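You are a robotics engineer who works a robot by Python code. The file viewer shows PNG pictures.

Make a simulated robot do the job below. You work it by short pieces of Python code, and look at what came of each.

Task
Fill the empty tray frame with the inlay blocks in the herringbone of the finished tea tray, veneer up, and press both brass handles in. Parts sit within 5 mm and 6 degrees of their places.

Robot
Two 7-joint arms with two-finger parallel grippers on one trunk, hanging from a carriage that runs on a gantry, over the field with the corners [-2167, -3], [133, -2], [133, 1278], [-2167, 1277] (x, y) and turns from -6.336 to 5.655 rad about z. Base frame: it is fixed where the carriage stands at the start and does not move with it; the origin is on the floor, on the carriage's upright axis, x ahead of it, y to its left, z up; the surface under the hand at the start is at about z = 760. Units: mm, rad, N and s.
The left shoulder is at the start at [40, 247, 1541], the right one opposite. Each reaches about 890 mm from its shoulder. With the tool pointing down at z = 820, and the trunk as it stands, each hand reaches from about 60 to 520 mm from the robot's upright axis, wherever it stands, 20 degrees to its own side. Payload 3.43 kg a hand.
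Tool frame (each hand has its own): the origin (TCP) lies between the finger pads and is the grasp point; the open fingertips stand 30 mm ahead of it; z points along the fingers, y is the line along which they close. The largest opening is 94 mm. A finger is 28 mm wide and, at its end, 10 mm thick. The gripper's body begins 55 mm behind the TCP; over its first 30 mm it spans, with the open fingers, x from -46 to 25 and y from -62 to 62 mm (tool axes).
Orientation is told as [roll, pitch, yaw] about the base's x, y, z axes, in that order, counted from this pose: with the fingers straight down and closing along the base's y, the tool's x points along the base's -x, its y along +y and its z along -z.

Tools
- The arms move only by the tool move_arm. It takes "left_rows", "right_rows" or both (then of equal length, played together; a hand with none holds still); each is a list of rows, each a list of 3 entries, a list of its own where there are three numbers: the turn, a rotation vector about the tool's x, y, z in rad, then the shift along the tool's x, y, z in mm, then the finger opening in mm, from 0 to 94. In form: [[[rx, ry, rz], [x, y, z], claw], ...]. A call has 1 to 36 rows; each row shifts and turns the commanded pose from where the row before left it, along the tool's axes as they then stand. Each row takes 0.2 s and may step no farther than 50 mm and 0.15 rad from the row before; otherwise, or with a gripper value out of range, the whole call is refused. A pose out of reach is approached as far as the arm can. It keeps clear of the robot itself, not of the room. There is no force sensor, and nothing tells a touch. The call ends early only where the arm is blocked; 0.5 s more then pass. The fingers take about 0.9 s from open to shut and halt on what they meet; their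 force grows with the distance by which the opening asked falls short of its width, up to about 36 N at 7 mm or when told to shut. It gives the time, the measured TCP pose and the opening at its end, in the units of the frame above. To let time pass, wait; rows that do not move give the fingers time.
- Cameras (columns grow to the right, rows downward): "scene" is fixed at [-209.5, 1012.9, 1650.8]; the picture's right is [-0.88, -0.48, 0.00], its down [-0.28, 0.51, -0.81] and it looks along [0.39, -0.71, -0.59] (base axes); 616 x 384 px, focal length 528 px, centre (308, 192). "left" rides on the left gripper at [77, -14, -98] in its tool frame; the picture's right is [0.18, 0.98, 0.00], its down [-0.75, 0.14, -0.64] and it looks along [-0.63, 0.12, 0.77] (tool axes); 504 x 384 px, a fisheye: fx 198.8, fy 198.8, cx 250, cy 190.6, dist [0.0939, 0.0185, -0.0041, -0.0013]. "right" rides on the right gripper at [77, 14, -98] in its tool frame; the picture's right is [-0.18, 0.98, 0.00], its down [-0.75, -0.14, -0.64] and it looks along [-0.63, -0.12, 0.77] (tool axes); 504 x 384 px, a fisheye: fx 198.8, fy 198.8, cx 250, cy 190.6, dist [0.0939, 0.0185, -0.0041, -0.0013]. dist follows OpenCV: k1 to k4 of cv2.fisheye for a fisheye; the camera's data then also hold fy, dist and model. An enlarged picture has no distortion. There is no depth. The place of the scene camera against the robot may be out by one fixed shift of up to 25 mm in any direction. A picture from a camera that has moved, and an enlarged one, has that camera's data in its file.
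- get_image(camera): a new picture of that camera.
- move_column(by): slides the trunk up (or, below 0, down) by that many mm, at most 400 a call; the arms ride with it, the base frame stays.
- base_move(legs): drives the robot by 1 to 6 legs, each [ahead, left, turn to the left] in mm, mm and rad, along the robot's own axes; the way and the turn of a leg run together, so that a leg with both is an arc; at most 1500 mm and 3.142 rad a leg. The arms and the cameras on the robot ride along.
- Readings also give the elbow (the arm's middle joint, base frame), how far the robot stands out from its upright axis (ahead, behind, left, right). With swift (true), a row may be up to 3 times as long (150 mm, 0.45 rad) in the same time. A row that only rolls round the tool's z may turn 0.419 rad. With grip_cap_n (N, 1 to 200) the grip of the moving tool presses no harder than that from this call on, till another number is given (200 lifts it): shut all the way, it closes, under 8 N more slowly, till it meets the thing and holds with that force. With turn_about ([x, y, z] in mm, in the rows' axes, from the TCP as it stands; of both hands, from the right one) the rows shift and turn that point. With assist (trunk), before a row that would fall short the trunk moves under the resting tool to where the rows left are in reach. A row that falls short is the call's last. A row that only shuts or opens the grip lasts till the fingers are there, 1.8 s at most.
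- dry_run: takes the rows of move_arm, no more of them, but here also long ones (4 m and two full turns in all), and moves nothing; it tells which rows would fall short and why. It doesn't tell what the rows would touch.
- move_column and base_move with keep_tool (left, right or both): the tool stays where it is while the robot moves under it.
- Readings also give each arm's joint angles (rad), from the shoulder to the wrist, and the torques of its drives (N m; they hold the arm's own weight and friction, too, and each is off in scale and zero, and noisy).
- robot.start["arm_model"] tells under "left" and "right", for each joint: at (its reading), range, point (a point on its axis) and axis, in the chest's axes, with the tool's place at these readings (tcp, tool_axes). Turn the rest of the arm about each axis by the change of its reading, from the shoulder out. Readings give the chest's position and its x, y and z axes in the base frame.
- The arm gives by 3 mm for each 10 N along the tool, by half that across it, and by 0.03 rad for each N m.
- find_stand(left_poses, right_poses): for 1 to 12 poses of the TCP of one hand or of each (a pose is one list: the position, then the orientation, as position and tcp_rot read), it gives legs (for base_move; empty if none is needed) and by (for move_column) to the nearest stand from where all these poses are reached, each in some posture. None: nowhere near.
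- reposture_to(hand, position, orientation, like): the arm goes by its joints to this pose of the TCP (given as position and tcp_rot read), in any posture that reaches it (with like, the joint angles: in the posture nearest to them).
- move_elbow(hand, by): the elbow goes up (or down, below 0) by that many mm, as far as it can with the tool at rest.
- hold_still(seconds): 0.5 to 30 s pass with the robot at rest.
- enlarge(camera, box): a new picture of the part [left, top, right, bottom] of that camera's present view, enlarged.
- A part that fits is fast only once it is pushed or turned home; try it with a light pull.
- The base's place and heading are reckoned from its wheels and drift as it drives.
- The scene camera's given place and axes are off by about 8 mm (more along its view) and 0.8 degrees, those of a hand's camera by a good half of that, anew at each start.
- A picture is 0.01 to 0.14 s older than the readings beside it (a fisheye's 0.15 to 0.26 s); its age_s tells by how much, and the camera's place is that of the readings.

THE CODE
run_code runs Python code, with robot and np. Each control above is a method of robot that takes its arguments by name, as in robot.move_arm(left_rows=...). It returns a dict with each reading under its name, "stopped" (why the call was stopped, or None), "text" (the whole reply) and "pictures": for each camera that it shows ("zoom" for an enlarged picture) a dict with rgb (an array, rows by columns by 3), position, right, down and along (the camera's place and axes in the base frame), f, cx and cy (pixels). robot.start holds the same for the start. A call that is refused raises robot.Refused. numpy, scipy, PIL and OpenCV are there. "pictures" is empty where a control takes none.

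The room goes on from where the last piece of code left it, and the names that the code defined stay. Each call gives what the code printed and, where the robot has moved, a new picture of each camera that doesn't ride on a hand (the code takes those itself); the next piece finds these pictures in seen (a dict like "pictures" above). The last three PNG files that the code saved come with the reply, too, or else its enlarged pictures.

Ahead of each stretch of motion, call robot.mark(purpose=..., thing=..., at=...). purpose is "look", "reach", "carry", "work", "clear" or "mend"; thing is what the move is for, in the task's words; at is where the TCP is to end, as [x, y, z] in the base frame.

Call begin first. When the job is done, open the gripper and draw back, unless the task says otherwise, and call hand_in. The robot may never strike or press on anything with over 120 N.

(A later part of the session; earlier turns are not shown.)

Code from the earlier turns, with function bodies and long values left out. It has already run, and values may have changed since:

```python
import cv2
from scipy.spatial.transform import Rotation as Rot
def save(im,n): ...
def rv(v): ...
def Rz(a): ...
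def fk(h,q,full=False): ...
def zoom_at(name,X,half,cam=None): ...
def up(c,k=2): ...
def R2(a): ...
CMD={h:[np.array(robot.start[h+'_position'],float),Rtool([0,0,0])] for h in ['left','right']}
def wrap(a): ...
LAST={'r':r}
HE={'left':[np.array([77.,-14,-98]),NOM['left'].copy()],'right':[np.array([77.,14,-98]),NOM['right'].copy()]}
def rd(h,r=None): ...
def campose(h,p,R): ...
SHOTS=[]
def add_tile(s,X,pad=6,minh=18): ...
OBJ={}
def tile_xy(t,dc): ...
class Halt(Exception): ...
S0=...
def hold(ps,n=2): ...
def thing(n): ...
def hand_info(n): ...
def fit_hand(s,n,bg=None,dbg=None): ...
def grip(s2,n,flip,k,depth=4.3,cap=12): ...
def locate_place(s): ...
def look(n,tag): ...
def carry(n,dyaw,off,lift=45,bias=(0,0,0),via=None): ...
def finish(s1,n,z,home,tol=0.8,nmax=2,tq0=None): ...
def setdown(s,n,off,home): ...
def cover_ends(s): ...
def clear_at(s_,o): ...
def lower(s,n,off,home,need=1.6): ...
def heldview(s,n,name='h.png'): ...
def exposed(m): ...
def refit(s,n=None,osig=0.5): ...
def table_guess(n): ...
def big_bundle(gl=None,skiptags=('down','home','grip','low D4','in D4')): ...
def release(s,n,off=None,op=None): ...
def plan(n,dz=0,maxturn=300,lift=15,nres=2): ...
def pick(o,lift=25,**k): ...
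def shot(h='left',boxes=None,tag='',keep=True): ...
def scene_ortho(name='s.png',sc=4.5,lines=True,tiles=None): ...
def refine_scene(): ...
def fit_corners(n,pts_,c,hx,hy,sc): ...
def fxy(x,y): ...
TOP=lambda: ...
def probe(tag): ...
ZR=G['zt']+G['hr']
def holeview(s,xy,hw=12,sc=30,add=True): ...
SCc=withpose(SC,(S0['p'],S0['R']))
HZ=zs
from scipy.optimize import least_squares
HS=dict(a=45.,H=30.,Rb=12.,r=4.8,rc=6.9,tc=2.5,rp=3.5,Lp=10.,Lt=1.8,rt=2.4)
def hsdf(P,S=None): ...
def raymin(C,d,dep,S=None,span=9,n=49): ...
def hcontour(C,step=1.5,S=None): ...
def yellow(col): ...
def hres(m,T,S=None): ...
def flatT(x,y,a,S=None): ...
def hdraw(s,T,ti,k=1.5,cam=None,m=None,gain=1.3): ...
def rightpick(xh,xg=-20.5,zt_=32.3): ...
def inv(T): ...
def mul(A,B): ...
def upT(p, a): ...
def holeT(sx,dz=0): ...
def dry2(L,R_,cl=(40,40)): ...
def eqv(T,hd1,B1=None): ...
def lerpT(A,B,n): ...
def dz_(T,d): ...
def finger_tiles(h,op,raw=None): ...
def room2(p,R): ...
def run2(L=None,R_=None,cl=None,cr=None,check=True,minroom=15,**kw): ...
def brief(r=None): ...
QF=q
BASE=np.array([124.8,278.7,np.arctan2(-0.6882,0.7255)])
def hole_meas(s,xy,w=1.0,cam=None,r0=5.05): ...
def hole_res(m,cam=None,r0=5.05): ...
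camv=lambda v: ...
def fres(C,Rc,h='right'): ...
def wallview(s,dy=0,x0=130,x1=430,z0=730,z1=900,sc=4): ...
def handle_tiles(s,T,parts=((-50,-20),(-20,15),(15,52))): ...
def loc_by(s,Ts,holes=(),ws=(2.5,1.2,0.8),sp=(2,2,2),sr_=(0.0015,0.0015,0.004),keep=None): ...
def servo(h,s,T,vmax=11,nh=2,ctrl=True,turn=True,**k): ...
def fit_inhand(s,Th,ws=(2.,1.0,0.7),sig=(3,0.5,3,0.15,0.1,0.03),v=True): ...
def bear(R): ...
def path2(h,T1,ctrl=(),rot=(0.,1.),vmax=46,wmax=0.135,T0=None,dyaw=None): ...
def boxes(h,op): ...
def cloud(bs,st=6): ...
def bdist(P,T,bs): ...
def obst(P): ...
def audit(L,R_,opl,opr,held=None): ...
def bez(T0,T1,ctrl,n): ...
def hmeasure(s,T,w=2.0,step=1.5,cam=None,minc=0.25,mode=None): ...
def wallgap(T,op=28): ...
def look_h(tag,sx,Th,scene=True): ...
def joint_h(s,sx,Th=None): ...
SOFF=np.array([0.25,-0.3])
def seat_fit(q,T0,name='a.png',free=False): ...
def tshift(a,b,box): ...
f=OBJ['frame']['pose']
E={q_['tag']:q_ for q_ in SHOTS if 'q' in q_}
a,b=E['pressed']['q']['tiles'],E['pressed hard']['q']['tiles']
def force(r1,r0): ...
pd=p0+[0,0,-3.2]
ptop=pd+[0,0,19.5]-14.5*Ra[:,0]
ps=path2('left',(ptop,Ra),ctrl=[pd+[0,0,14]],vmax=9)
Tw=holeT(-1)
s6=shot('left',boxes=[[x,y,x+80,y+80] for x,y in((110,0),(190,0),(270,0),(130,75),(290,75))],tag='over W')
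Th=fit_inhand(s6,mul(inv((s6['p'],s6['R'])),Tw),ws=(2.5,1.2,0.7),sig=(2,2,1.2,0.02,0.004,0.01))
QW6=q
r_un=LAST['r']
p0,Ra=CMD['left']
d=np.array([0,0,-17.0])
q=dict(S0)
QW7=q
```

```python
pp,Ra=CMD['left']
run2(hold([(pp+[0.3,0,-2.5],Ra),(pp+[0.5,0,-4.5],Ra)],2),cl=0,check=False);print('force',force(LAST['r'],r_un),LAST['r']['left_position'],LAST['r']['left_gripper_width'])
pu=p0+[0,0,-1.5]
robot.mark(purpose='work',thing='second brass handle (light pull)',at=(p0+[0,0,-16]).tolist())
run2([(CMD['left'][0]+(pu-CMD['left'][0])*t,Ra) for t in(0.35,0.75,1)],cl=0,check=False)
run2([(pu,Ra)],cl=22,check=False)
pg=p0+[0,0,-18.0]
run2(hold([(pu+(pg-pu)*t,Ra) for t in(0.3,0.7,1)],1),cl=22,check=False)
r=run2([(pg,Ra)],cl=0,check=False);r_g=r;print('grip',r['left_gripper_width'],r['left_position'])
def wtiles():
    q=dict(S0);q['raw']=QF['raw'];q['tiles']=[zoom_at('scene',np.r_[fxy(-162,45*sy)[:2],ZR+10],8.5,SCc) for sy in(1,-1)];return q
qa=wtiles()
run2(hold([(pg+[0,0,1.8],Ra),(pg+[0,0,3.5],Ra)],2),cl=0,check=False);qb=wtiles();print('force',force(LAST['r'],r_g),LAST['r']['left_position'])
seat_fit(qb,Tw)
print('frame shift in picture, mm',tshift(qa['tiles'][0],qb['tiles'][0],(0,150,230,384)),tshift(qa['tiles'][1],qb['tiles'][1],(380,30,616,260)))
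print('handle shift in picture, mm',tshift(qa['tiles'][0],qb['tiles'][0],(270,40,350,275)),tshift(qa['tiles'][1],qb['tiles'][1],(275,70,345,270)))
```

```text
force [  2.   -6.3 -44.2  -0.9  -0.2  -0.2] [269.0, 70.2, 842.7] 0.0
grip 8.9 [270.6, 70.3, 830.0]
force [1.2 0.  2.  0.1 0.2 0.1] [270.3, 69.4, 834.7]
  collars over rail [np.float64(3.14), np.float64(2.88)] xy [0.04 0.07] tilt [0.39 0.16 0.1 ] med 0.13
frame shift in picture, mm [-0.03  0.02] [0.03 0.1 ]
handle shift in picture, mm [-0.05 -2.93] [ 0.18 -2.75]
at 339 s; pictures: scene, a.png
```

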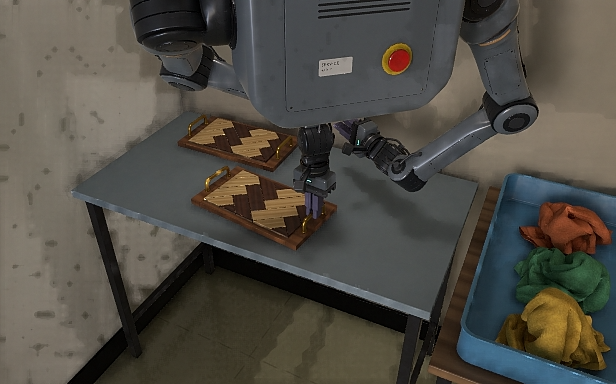

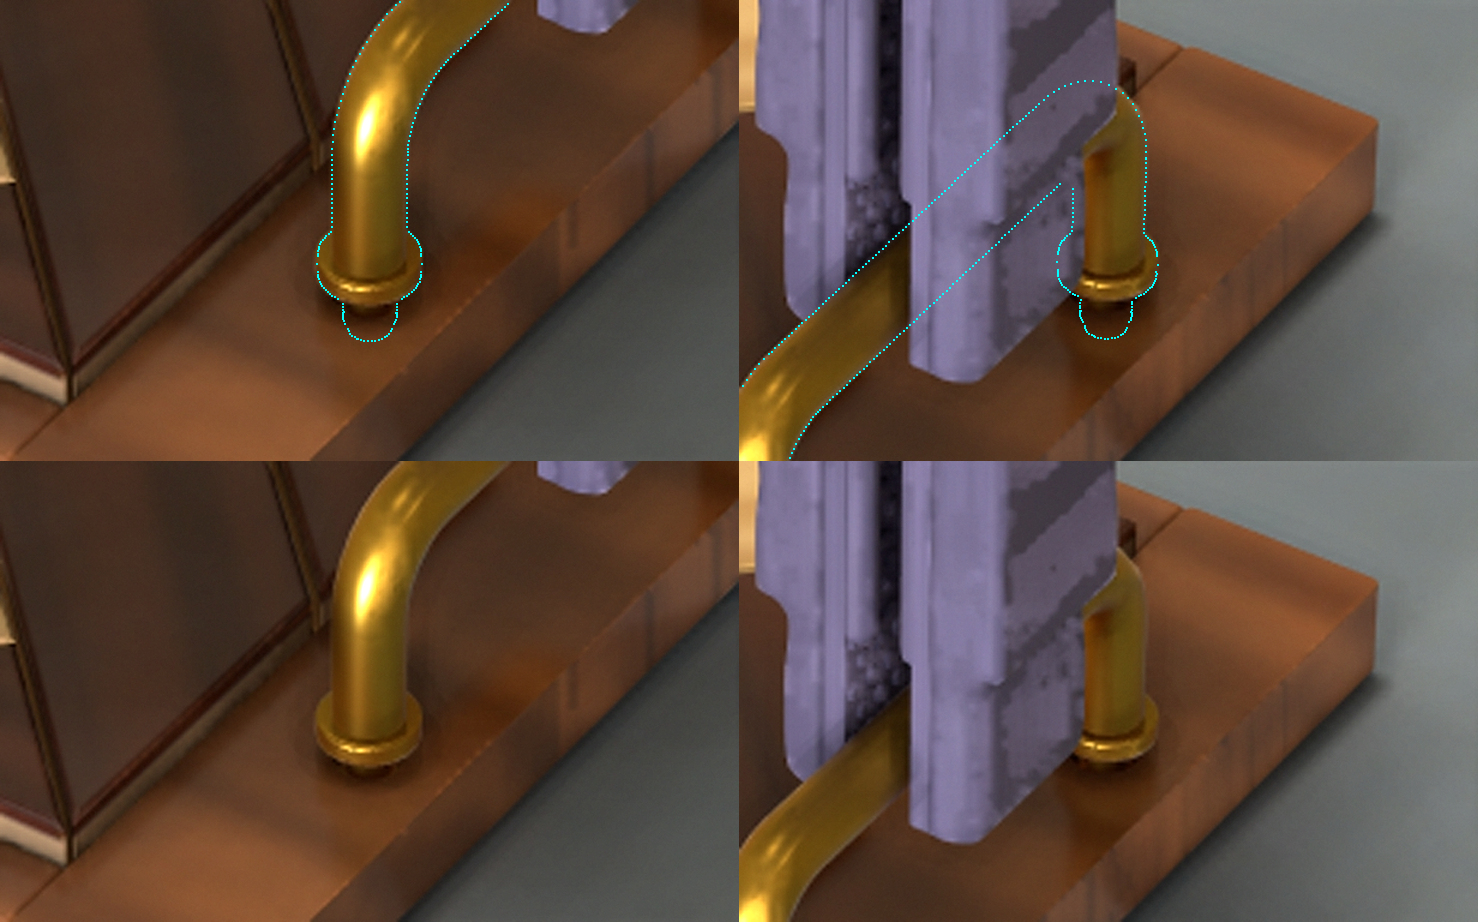

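```python
def dark_hole(q,xy):
    # centre of the dark bore (1.25 mm under the rail's face) as the scene camera sees it
    f=OBJ['frame']['pose'];Cw,Rc=campose('scene',q['p'],q['R']);c=np.r_[fxy(*xy)[:2],ZR-1.25];v=np.array([0,0,3.8])
    tow=(Cw-c)[:2];a0=np.arctan2(tow[1],tow[0]);a=a0+np.radians(np.r_[np.arange(-115,-55,5),np.arange(60,120,5),np.arange(-55,60,8)]);e=np.c_[np.cos(a),np.sin(a),0*a]
    return c,e
def crop(q,X,hw=11,sc=22,ti=None):
    Cw,Rc=campose('scene',q['p'],q['R']);d=(X-Cw)/np.linalg.norm(X-Cw);rx=np.cross(d,[0,0,1.]);rx/=np.linalg.norm(rx);ry=np.cross(d,rx);g=np.arange(-hw*sc,hw*sc)/sc
    P=X+g[None,:,None]*rx+g[:,None,None]*ry;t=q['tiles'][ti];uv=tile_xy(t,(P-Cw)@Rc).astype(np.float32);im=cv2.remap(t['rgb'],uv[...,0],uv[...,1],cv2.INTER_CUBIC)
    im=np.clip(255*(im/255*1.7)**0.8,0,255).astype(np.uint8)
    for k in range(-hw,hw,1): cv2.line(im,(0,(k+hw)*sc),(20 if k%5==0 else 8,(k+hw)*sc),(0,255,255),1)
    im[hw*sc,::6]=(0,255,255);im[::6,hw*sc]=(0,255,255);return im
rows_=[]
for qs in ([E['hover east']['q']]*2+[E['hover west']['q']]*2,[E['pressed hard']['q']]*2+[QW7]*2):
    rows_.append(np.hstack([crop(q_,np.r_[fxy(162*sx,45*sy)[:2],ZR],hw=10,sc=19,ti=ti) for q_,(sx,sy,ti) in zip(qs,[(1,1,0),(1,-1,1),(-1,1,0),(-1,-1,1)])]))
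save(np.vstack(rows_),'a.png')
print('west free->pressed',tshift(QW6['tiles'][0],QW7['tiles'][0],(262,205,355,275)),tshift(QW6['tiles'][1],QW7['tiles'][1],(262,205,355,275)),'after press',tshift(QW6['tiles'][0],qa['tiles'][0],(262,205,355,275)))
print('west first press->free',tshift(E['pressed W']['q']['tiles'][0],QW6['tiles'][0],(262,205,355,275)),tshift(E['pressed W']['q']['tiles'][1],QW6['tiles'][1],(262,205,355,275)))
a,b=E['pressed hard']['q']['tiles'],E['pull']['q']['tiles'];print('east pull: collars',tshift(a[0],b[0],(262,195,355,275)),tshift(a[1],b[1],(262,195,355,275)))
save(np.hstack([np.clip(up(t,1.2)*1.5,0,255).astype(np.uint8) for t in (HZ[0],HZ[1])]),'b.png')
```

```text
west free->pressed [ 0.05 -0.21] [ 0.01 -0.18] after press [ 0.06 -0.35]
west first press->free [0.06 0.26] [-0.06  0.31]
east pull: collars [-0.24 -1.78] [-0.18 -1.82]
at 339 s; pictures: a.png, b.png
```

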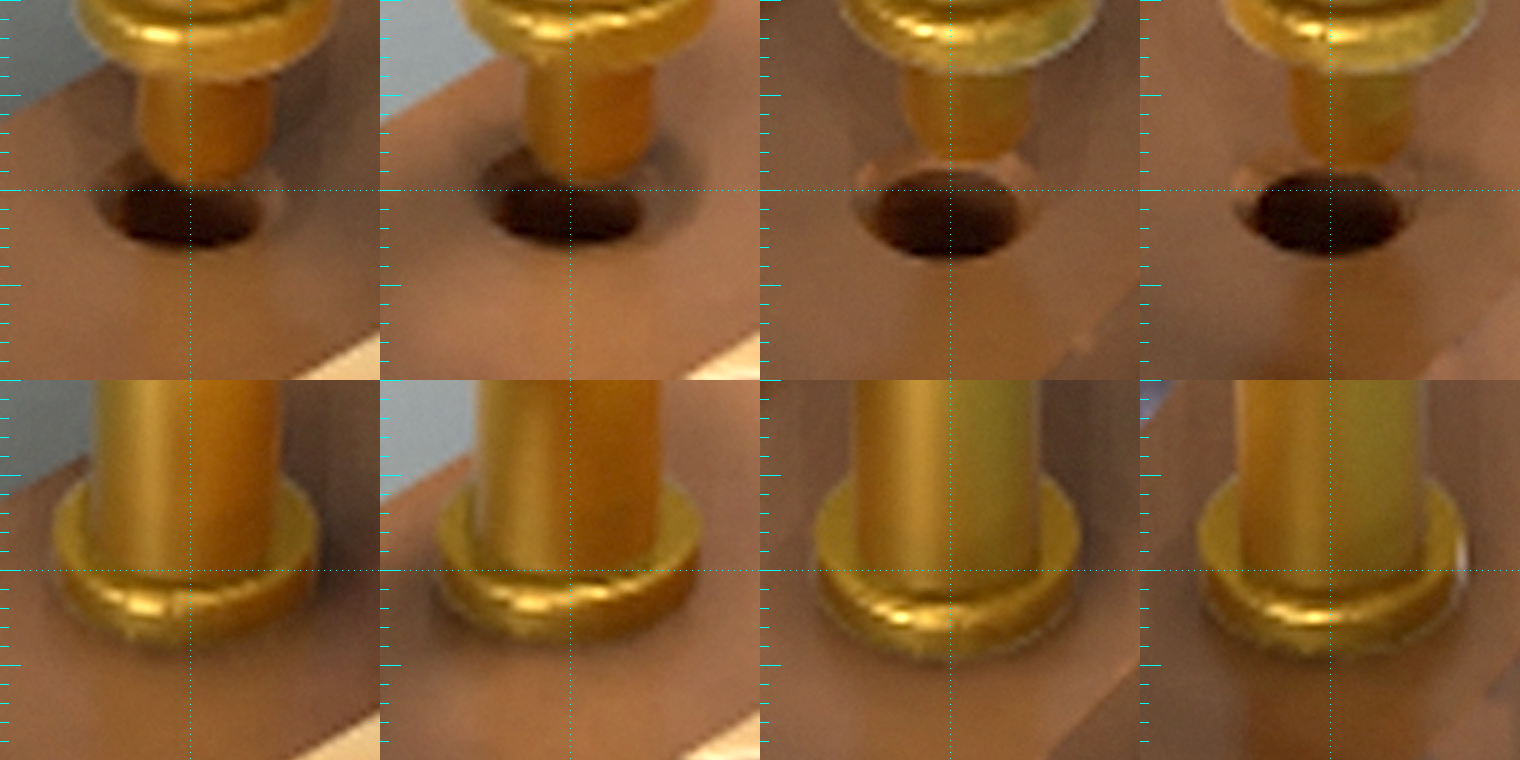

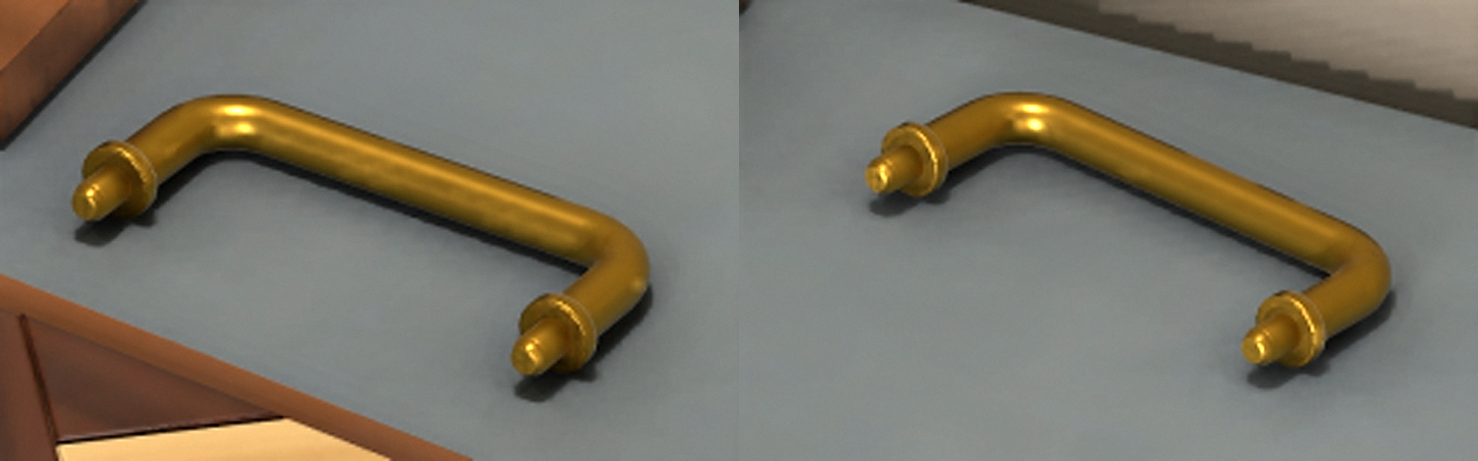

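```python
robot.mark(purpose='mend',thing='second brass handle (not yet fast)',at=(pg-[0,0,5]).tolist())
pt,Ra=CMD['left'];pb=pg+[0,0,-12.5]
run2(hold([(pt+(pb-pt)*t,Ra) for t in(0.2,0.45,0.7,0.9,1)],12),cl=0,check=False);print('force',force(LAST['r'],r_g),LAST['r']['left_position'],(rd('left')[0]-CMD['left'][0]).round(1),'baseline',(np.array(r_g['left_position'])-pg).round(1))
qp=wtiles();sp_=shot('left',tag='push W2');e_=(sp_['p0']-CMD['left'][0]);print(e_.round(2))
pn=pb+[0,0,e_[2]-0.6]
run2(hold([(pb+(pn-pb)*t,Ra) for t in(0.45,0.8,1)],1),cl=0,check=False)
def wstate(tag,ref):
    q=wtiles();print(tag,'collars',tshift(ref['tiles'][0],q['tiles'][0],(262,150,355,275)),'frame',tshift(ref['tiles'][0],q['tiles'][0],(0,150,230,384)),'force',force(LAST['r'],r_g)[:3],'tq',LAST['r']['left_joint torques'][3:6],'vs cmd',(shot('left',keep=False)['p0']-CMD['left'][0]).round(1));return q
q0=wstate('neutral',qp)
for k in range(2):
    run2([(CMD['left'][0]+[0,0,0.9],Ra)]*2,cl=0,check=False);q1=wstate('step %d'%k,qp)
seat_fit(q1,Tw)
```

```text
force [ -0.5  -0.9 -17.7  -0.2   0.1  -0. ] [270.0, 68.9, 825.8] [-1.2 -1.5  8.9] baseline [-0.6 -0.1  0.6]
[-1.25 -2.13  8.98]
neutral collars [-0.29  0.17] frame [-0.05 -0.02] force [ 1.7  1.8 -0.7] tq [1.45, -0.34, 0.45] vs cmd [-0.9 -1.3  0.4]
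step 0 collars [-0.21 -0.12] frame [-0.06  0.03] force [2.2 1.6 1.4] tq [1.74, -0.33, 0.18] vs cmd [ 0.1 -0.7  0.7]
step 1 collars [-0.23 -0.51] frame [-0.1  0. ] force [-0.   1.4  0.7] tq [1.54, -0.26, 0.4] vs cmd [-1.1 -1.1 -0.1]
  collars over rail [np.float64(0.17), np.float64(0.59)] xy [0.07 0.42] tilt [ 0.28 -0.27  0.11] med 0.1
at 344 s; pictures: scene, a.png
```

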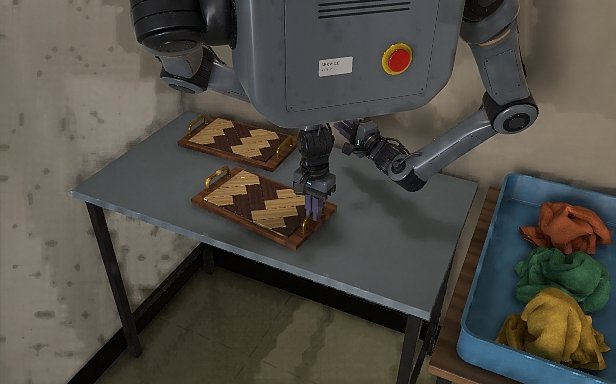

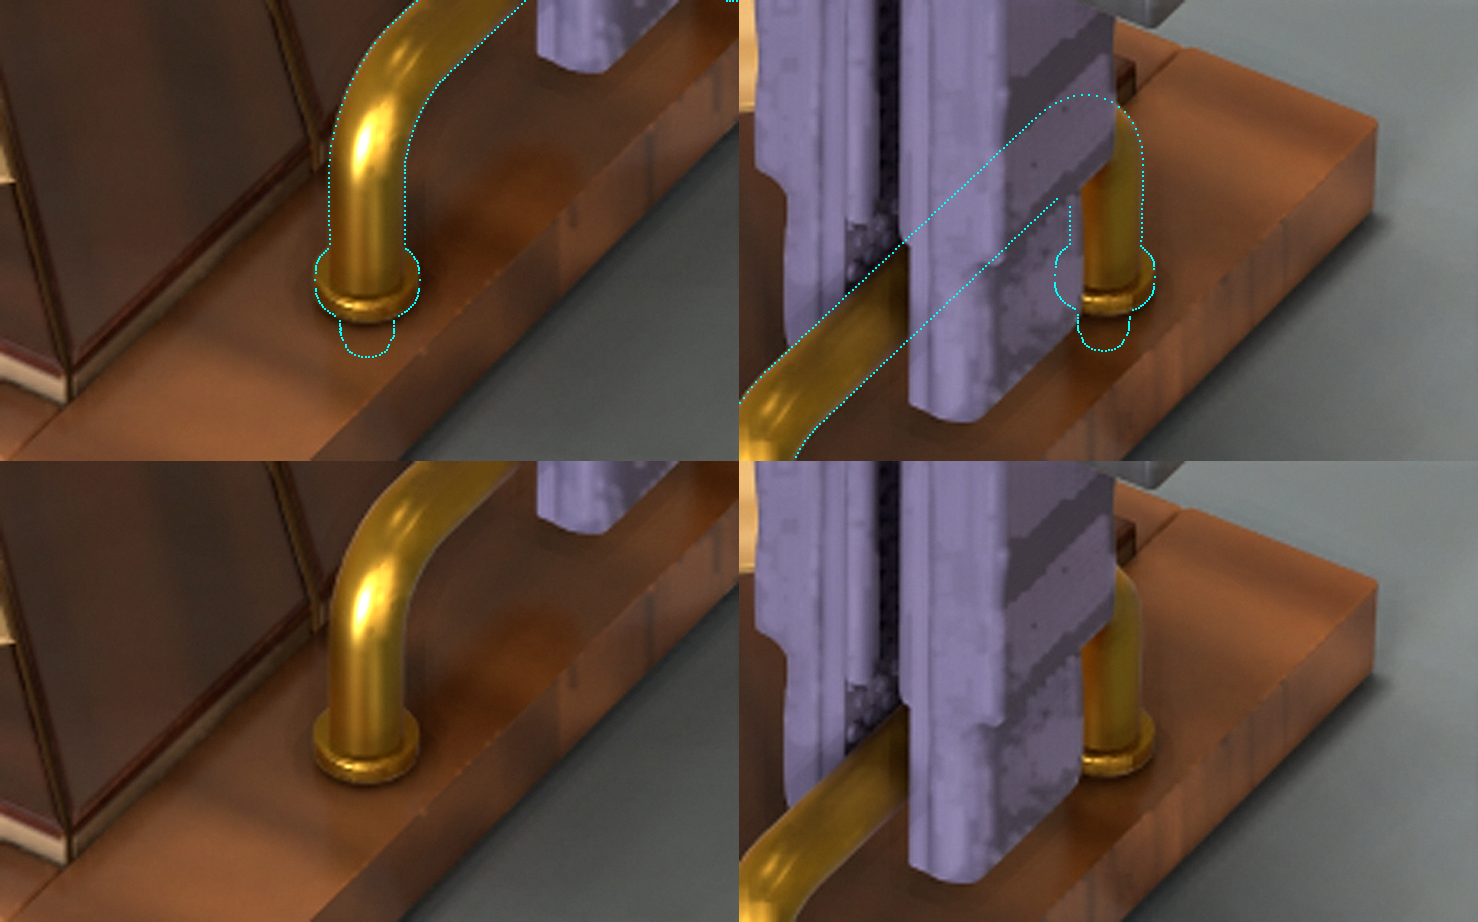

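```python
s7=shot('left',boxes=[[x,y,x+80,y+80] for x,y in((110,0),(190,0),(270,0),(130,75),(290,75))],tag='before flip');handle_tiles(s7,Tw,parts=((5,25),(15,52)))
INL=fit_inhand(s7,mul(inv((s7['p'],s7['R'])),dz_(Tw,0.6)),ws=(2.,1.2,0.7),sig=(1.5,0.3,0.8,0.02,0.004,0.005));print(np.degrees(Rot.from_matrix(INL[1]).as_rotvec()).round(2))
def holeF(dz=0): return upT(np.r_[fxy(-162,0)[:2],ZR+HS['H']+dz],OBJ['frame']['pose'][2]-np.pi/2)
LH=mul(holeF(HS['Lp']+4.5),inv(INL));l0,Ra=CMD['left'];r0,Rr=CMD['right']
N=25;tt=np.arange(1,N+1)/N;qq=0.8*tt+0.2*tt*tt*(3-2*tt);dy=-np.pi+wrap(bear(LH[1])-bear(Ra)+np.pi);w_=Rot.from_matrix((Rz(dy)@Ra).T@LH[1]).as_rotvec();top=l0[2]+24
L=[(l0+[0,0,4],Ra),(l0+[0,0,11],Ra),(l0+[0,0,19],Ra)]+[(np.r_[l0[:2]+(LH[0][:2]-l0[:2])*a,top+(LH[0][2]-top)*max(0,(a-0.9)/0.1)*0.5],Rz(dy*a)@Ra@rv(w_*a)) for a in qq]+[LH]
RK=(r0+[10,-62,25],Rr);R_=path2('right',RK,vmax=25)
print(np.degrees(dy),len(L),round(room2(*RK)),round(wallgap(RK)));audit(L,R_,9,28,('left',INL));print(dry2(L,R_,(0,28)))
print([round((mul(T,INL)[0][2]-HS['H']-HS['Lp']-ZR),1) for T in L])
```

```text
before flip in hand [ 0.78  0.18 19.12] moved [-0.26  0.04  0.65] [-0.04 -0.18  0.05] sd [0.2  0.13 0.64] [0.23 0.32 0.19] med 0.124 97
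[-0.36  0.03 -0.06]
-180.04402816280094 29 68 67
             hands [63, 82, 102, 113, 112, 109, 104, 99, 95, 93, 93, 95, 98, 104, 109, 111, 110, 107, 101, 96, 93, 90, 79, 71, 63, 58, 54, 55, 55]
         left-room [17, 24, 32, 37, 37, 37, 37, 37, 37, 37, 37, 37, 37, 37, 37, 37, 37, 37, 37, 37, 37, 37, 37, 37, 37, 35, 33, 32, 26]
        right-room [102, 110, 118, 123, 123, 123, 123, 123, 123, 123, 123, 123, 123, 123, 123, 123, 123, 123, 123, 123, 123, 123, 123, 123, 123, 123, 123, 123, 123]
       handle-room [-17, -10, -2, 3, 3, 3, 3, 3, 3, 3, 3, 3, 3, 3, 3, 3, 3, 3, 3, 3, 3, 3, 3, 3, 3, 2, 0, -2, -7]
 handle-other hand [117, 129, 142, 150, 150, 152, 153, 156, 159, 163, 167, 172, 176, 182, 185, 187, 185, 181, 176, 171, 166, 162, 158, 155, 153, 152, 152, 153, 156]
every row is in reach
[np.float64(-5.0), np.float64(2.0), np.float64(10.0), np.float64(15.0), np.float64(15.0), np.float64(15.0), np.float64(15.0), np.float64(15.0), np.float64(15.0), np.float64(15.0), np.float64(15.0), np.float64(15.0), np.float64(15.0), np.float64(15.0), np.float64(15.0), np.float64(15.0), np.float64(15.0), np.float64(15.0), np.float64(15.0), np.float64(15.0), np.float64(15.0), np.float64(15.0), np.float64(15.0), np.float64(15.0), np.float64(15.0), np.float64(13.3), np.float64(11.5), np.float64(9.7), np.float64(4.5)]
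at 344 s; pictures: scene, 2370_zoom.png, 2371_zoom.png, 2372_zoom.png
```

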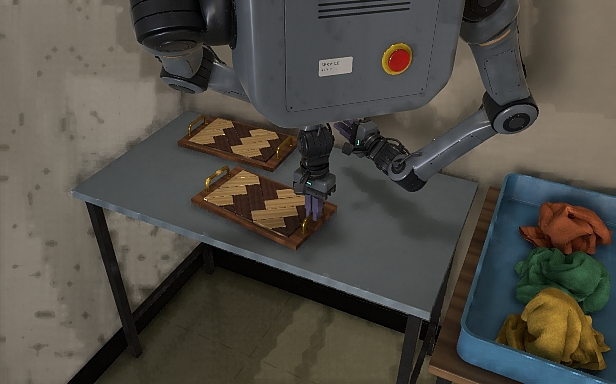

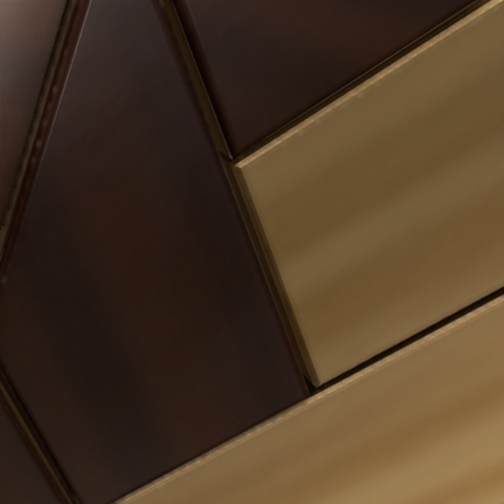

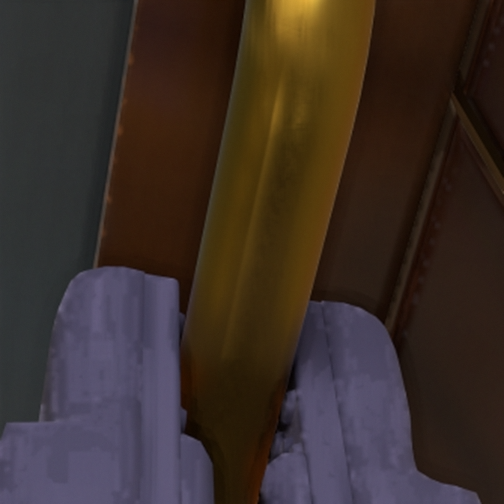

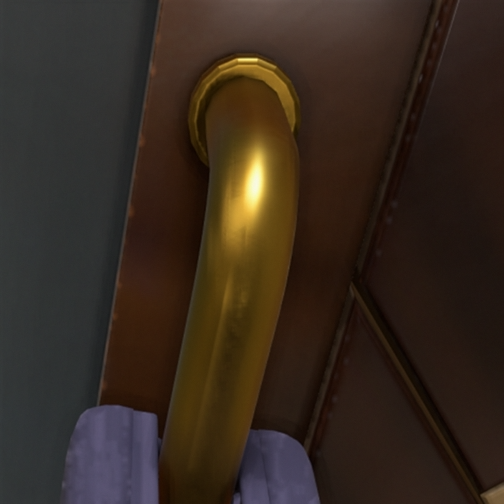

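```python
robot.mark(purpose='mend',thing='second brass handle (turn end for end)',at=LH[0].tolist())
run2([(l0+[0,0,2.5],Ra),(l0+[0,0,4.5],Ra),(l0+[0,0,4.5],Ra)],cl=0,check=False)
q=wtiles();sh=tshift(qp['tiles'][0],q['tiles'][0],(0,150,230,384));print('frame',sh,'force',force(LAST['r'],r_g)[:3])
if np.abs(sh).max()>0.4: raise Halt('tray lifts')
pt=l0+[0,0,24];ang=np.array([0.15,0.28,0.34,0.35,0.35,0.35,0.35,0.35,0.3,0.2,0.12]);ang=np.cumsum(ang)*np.pi/ang.sum()
L=[(l0+[0,0,10],Ra),(l0+[0,0,18],Ra),(pt,Ra)]+[(pt,Ra@Rz(a)) for a in ang]
print(np.degrees(bear(L[5][1])))
L+=[(LH[0]+[0,0,6],LH[1]),(LH[0]+[0,0,2],LH[1]),LH]
r=run2(hold(L,2),R_,cl=0,cr=28);brief()
HSG=-1
def look_f(tag,Th):
    s=shot('left',boxes=[[x,y,x+80,y+80] for x,y in((110,0),(190,0),(270,0),(130,75),(290,75))],tag=tag);handle_tiles(s,mul((s['p'],s['R']),Th),parts=((15,52),))
    add_tile(s,np.array([np.r_[fxy(-162+a,-45+b)[:2],ZR] for a in(-9,9) for b in(-9,9)]),pad=2)
    s['sp']=1.2;s['sr']=np.array([0.0012,0.0012,0.004]);locate_place(s);s['Th']=Th=fit_inhand(s,Th,ws=(1.0,0.6),sig=(1,0.3,0.5,0.03,0.004,0.004),v=False)
    T=s['T']=mul((s['p'],s['R']),Th);f=OBJ['frame']['pose'];o=[]
    for sy in(1,-1):
        X=T[0]+T[1]@[-45*sy,0,HS['H']+HS['Lp']];o.append(np.r_[R2(-f[2])@(X[:2]-f[:2])-[-162,45*sy],X[2]-ZR])
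    s['tips']=np.array(o);print(tag,'tips N,S',s['tips'].round(2).tolist(),'in hand',Th[0].round(2),np.degrees(Rot.from_matrix(Th[1]).as_rotvec()).round(2),'vs readings',(s['p']-s['p0']).round(1),'vs cmd',(s['p']-s['cmd'][0]).round(1),'sd',s['sd'][:3].round(2),'tq',s['rd']['left_joint torques'])
    q=s['q']=wtiles();cs=campose('scene',q['p'],q['R']);cs=(cs[0]+np.r_[SOFF,0],cs[1])
    save(np.vstack([np.hstack([hdraw(q,T,i,1.2,gain=1.5,cam=cs) for i in(0,1)]),np.hstack([cv2.resize(hdraw(s,Th,5,1.2,cam=HE['left']),(739,739))[:600],cv2.resize(np.clip(up(s['tiles'][6],1)*1.4,0,255).astype(np.uint8),(739,739))[:600]])]),'a.png');return s
s=look_f('hover flip',INL)
```

```text
frame [-0.25  0.08] force [ 1.2 -0.2  1.7]
40.80270891205505
{'t': 348.7, 'left_position': [271.0, 70.8, 841.5], 'left_tcp_rot': [0.002, -0.002, 1.481], 'left_gripper_width': 8.9, 'left_joint angles': [1.161, -0.129, -2.192, 1.548, -0.997, -0.391, -0.778], 'left_joint torques': [10.94, -5.18, 11.24, 0.82, 0.17, 0.07, 0.04], 'left_elbow': [491.8, 174.6, 1256.5], 'right_position': [320.2, -247.2, 960.1], 'right_tcp_rot': [1.685, 0.006, -2.014], 'right_gripper_width': 27.7, 'right_joint angles': [0.23, 0.749, -1.255, 1.407, 0.976, 0.229, 2.496], 'right_joint torques': [10.76, 8.26, 3.72, 6.35, 1.62, 0.79, 0.08], 'right_elbow': [-107.2, -125.2, 1150.6], 'robot x, y, heading': [125.4, 277.3, -0.763], 'chest position': [125.2, 280.2, 1407.5]}
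hover flip tips N,S [[-0.92, -0.47, 3.95], [-0.88, -0.47, 3.73]] in hand [ 0.27  0.16 19.04] [-1.42 -0.04 -0.1 ] vs readings [-0.  -0.2 -1.8] vs cmd [ 0.2 -1.1 -0.8] sd [0.25 0.13 0.23] tq [10.94, -5.18, 11.24, 0.82, 0.17, 0.07, 0.04]
at 349 s; pictures: scene, a.png
```

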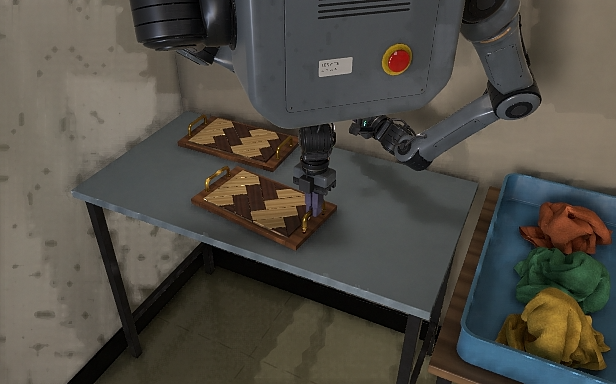

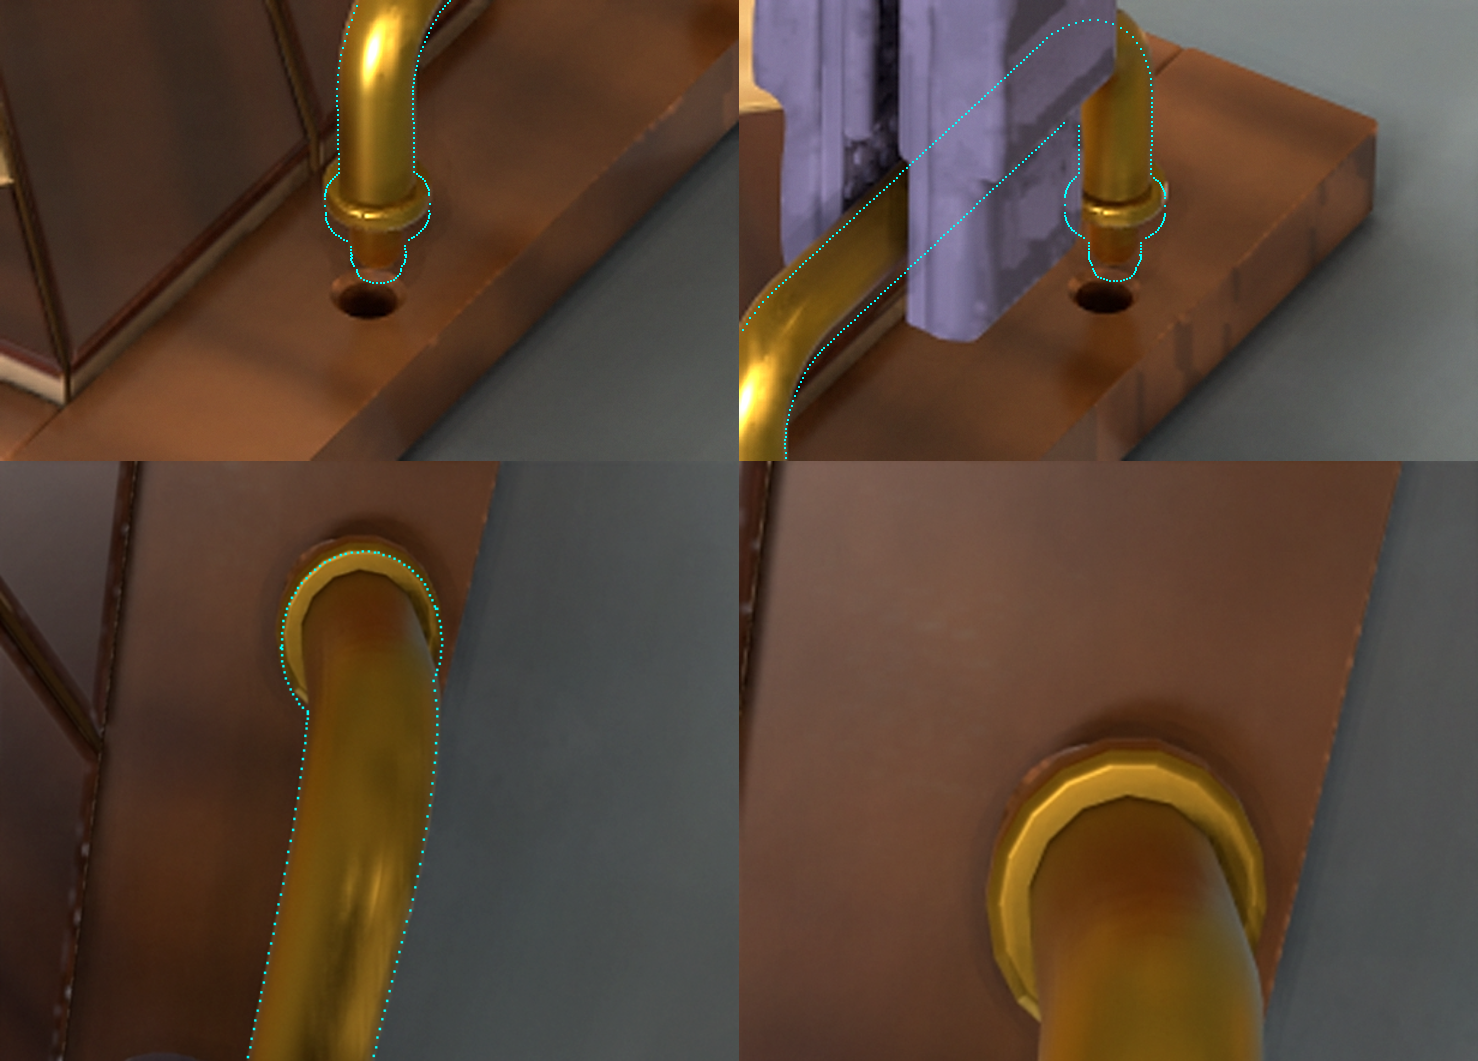

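```python
def joint_f(s,Th):
    q=s['q'];f=lambda u:(Th[0]+u[:3],rv(u[3:6])@Th[1]);W=lambda u:mul((s['p']+u[6:9],s['R']),f(u));u=np.zeros(9);cs=campose('scene',q['p'],q['R']);cs=(cs[0]+np.r_[SOFF,0],cs[1])
    for w in (1.6,0.9,0.6):
        m=hmeasure(s,f(u),min(w,0.5),cam=HE['left']);mq=hmeasure(q,W(u),w,cam=cs,step=1.0)
        r_=least_squares(lambda u:np.r_[hres(m,f(u))/0.4,hres(mq,W(u))/0.4,u/[.4,.2,.6,.01,.005,.004,.3,.2,1.]],u,loss='soft_l1',x_scale=[1,1,1,.02,.02,.02,1,1,1]);u=r_.x
    T=W(u);fr=OBJ['frame']['pose'];o=[]
    for sy in(1,-1):
        X=T[0]+T[1]@[-45*sy,0,HS['H']+HS['Lp']];o.append(np.r_[R2(-fr[2])@(X[:2]-fr[:2])-[-162,45*sy],X[2]-ZR])
    s['tips']=np.array(o);s['Th']=f(u);print('  joint tips',s['tips'].round(2).tolist(),'in hand',f(u)[0].round(2),np.degrees(Rot.from_matrix(f(u)[1]).as_rotvec()).round(2),'hand',u[6:].round(2))
    save(np.vstack([np.hstack([hdraw(q,T,i,1.2,gain=1.5,cam=cs) for i in(0,1)]),np.hstack([cv2.resize(hdraw(s,f(u),i,1.2,cam=HE['left']),(739,739))[:600] for i in(5,6)])]),'a.png')
joint_f(s,(np.array([1.0,0.15,18.6]),rv(np.radians([-0.6,0,-0.08]))))
```

```text
joint tips [[-0.19, -1.51, 5.57], [-0.06, -1.51, 5.76]] in hand [ 1.08  0.07 18.2 ] [-0.65  0.22 -0.16] hand [ 0.13 -0.05  1.  ]
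at 349 s; pictures: a.png
```

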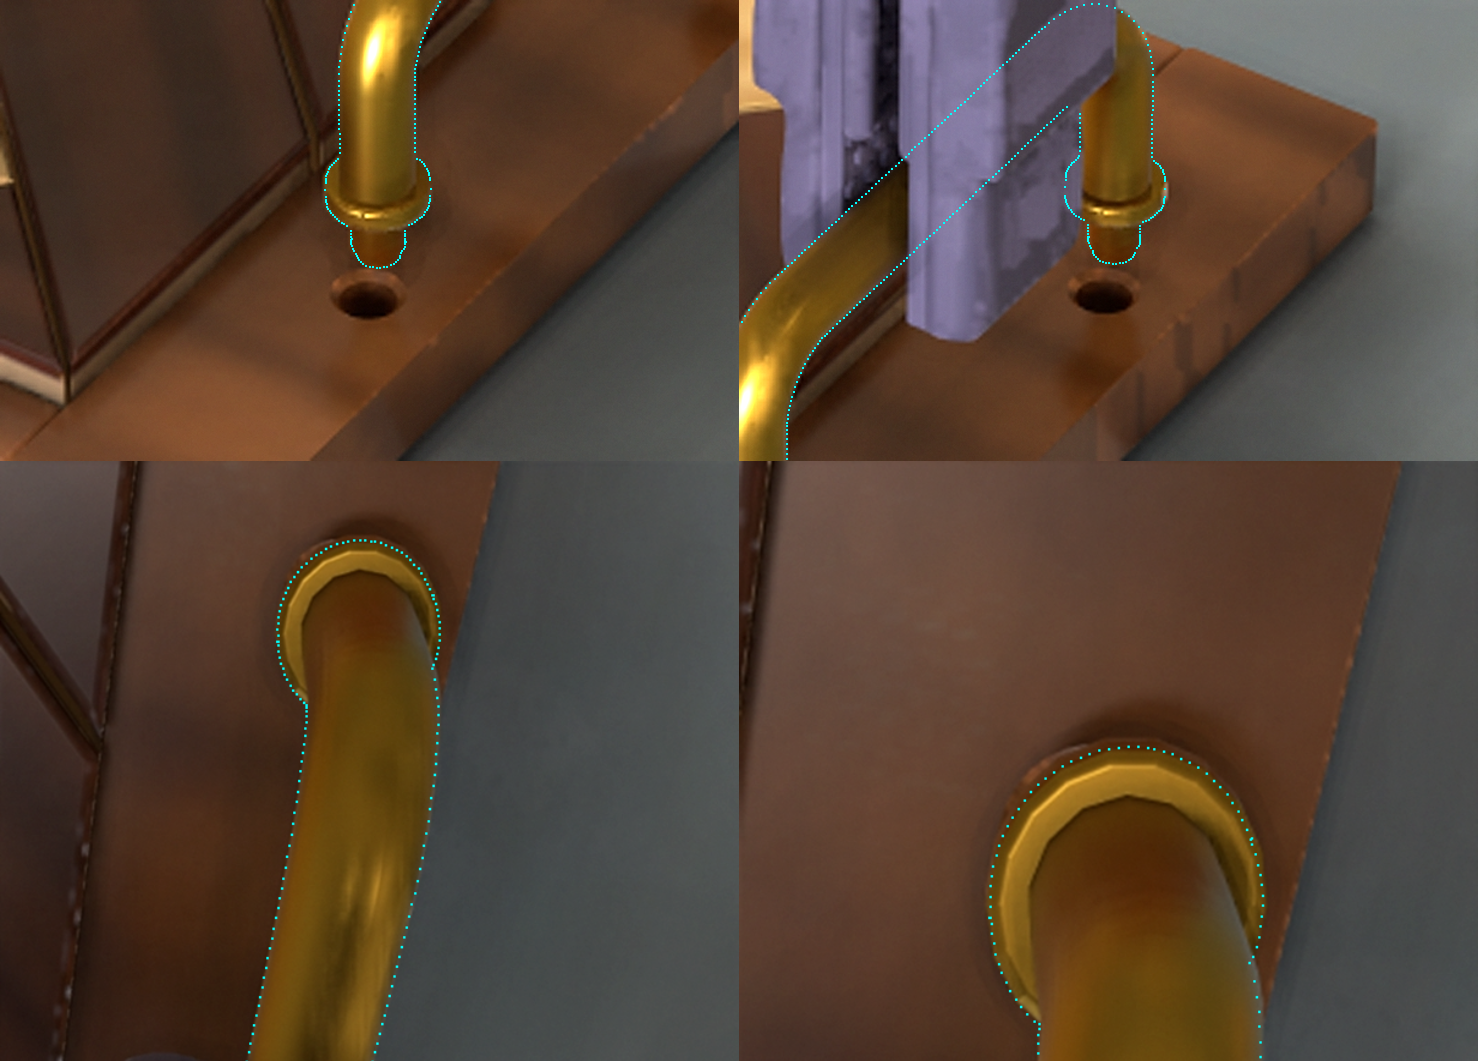

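```python
f=OBJ['frame']['pose'];p0,Ra=CMD['left'];d=np.r_[R2(f[2])@[0.35,1.3],-9.0];pc=p0+d
robot.mark(purpose='mend',thing='second brass handle (press in again)',at=mul(holeF(),inv(s['Th']))[0].tolist())
run2(hold([(p0+d*[1,1,0.15],Ra),(p0+d*[1,1,0.4],Ra),(p0+d*[1,1,0.7],Ra),(pc,Ra)],2),check=False);r_g=LAST['r']
Th=s['Th'];s1=look_f('half in flip',Th);joint_f(s1,Th)
```

```text
half in flip tips N,S [[-1.42, 0.05, -5.13], [-1.38, 0.06, -4.89]] in hand [ 0.82  0.02 18.27] [-1.65  0.18 -0.12] vs readings [-0.3 -0.3 -2.6] vs cmd [-0.9 -1.  -1.4] sd [0.12 0.1  0.28] tq [10.16, -5.63, 11.07, 1.49, 0.22, 0.34, 0.04]
  joint tips [[0.29, -0.43, -3.87], [0.32, -0.43, -3.81]] in hand [ 1.5   0.03 18.03] [-0.36  0.06 -0.12] hand [0.79 0.05 0.94]
at 350 s; pictures: scene, a.png
```

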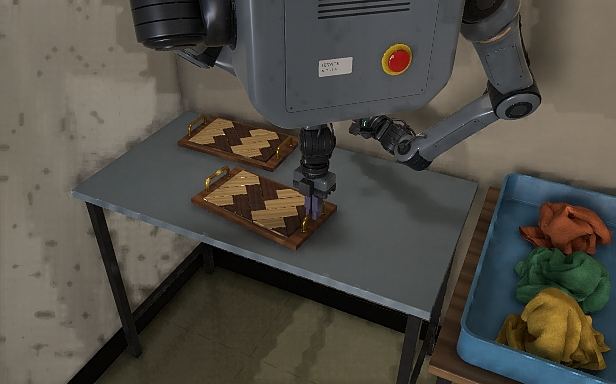

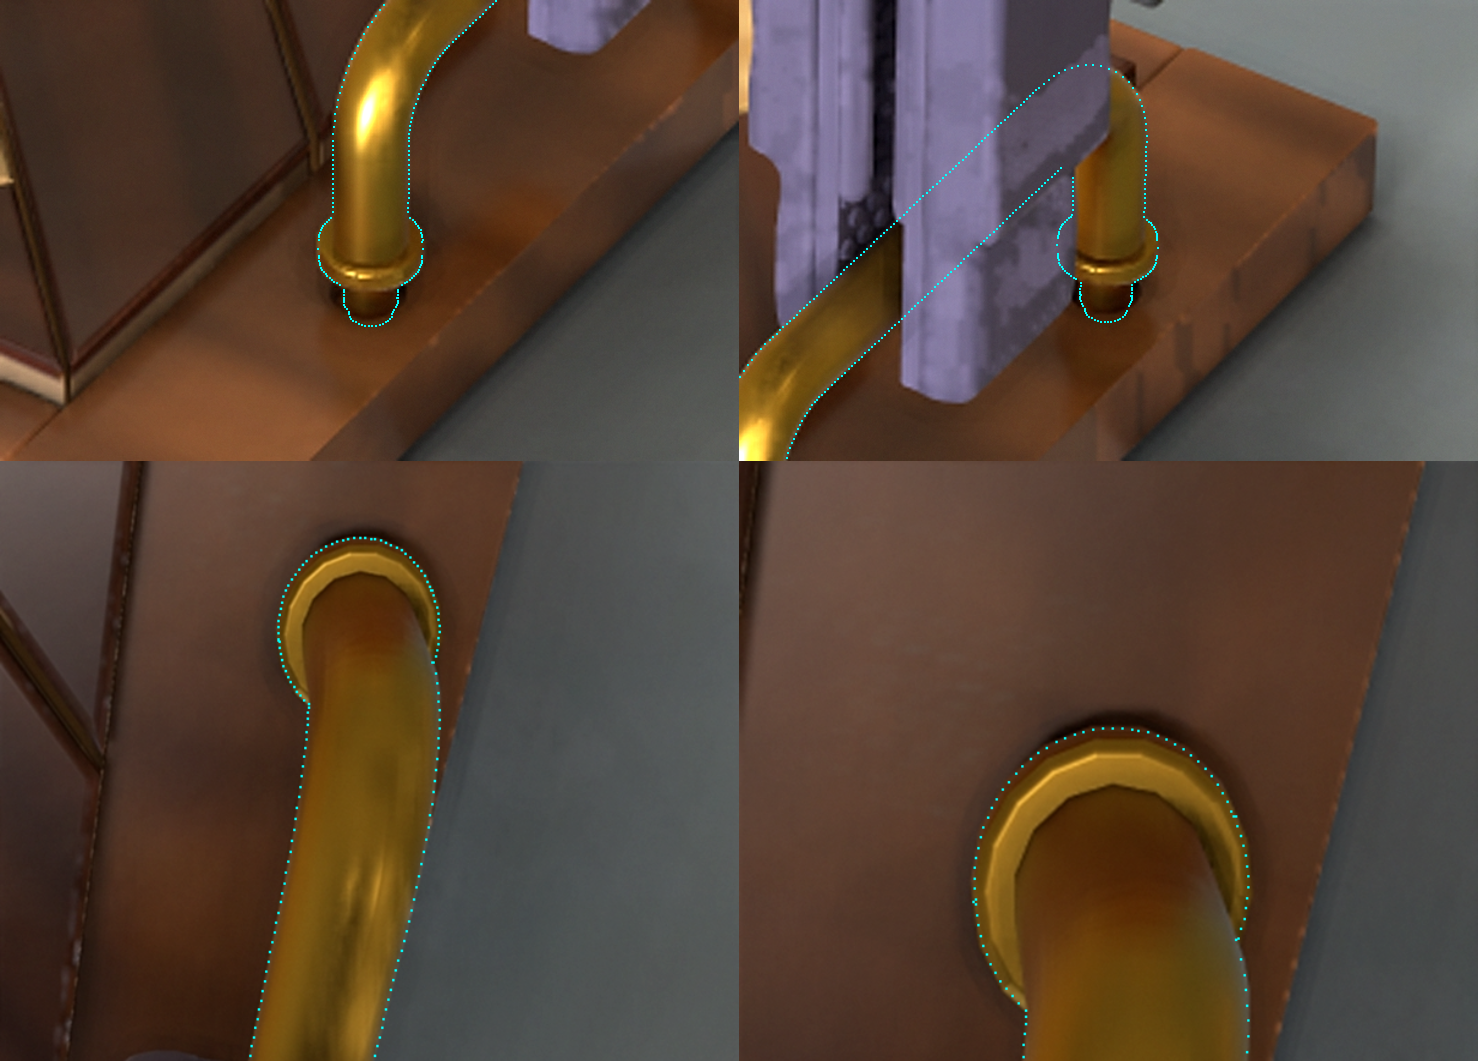

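```python
base_e=s1['p0']-s1['cmd'][0];pt,Ra=CMD['left'];pb=pt+[0,0.2,-15.5]
run2(hold([(pt+(pb-pt)*t,Ra) for t in(0.15,0.35,0.55,0.75,0.92,1)],4),cl=0,check=False);print('force',force(LAST['r'],r_g),LAST['r']['left_position'])
qp=wtiles();sp_=shot('left',tag='push W3');e_=(sp_['p0']-CMD['left'][0]);print('deflection',(e_-base_e).round(2),base_e.round(2));seat_fit(qp,Tw,'b.png')
pn=pb+[0,0,e_[2]-base_e[2]+2.8]
run2(hold([(pb+(pn-pb)*t,Ra) for t in(0.35,0.65,0.85,0.95,1)],2),cl=0,check=False)
q1=wstate('pull',qp);seat_fit(q1,Tw)
```

```text
force [ -0.1  -3.2 -19.1  -0.2  -0.2  -0.1] [269.4, 72.1, 825.3]
deflection [-0.46 -0.66  7.29] [-0.66 -0.67  1.25]
  collars over rail [np.float64(-0.22), np.float64(-0.31)] xy [0.06 0.23] tilt [-0.14  0.06  0.15] med 0.11
pull collars [ 0.14 -2.02] frame [-0.02 -0.03] force [ 0.3 -0.8  1.9] tq [0.95, 0.0, 0.05] vs cmd [-0.7 -1.6  1.3]
  collars over rail [np.float64(1.88), np.float64(2.14)] xy [0.06 0.1 ] tilt [ 0.24 -0.17  0.16] med 0.13
at 354 s; pictures: scene, b.png, a.png
```

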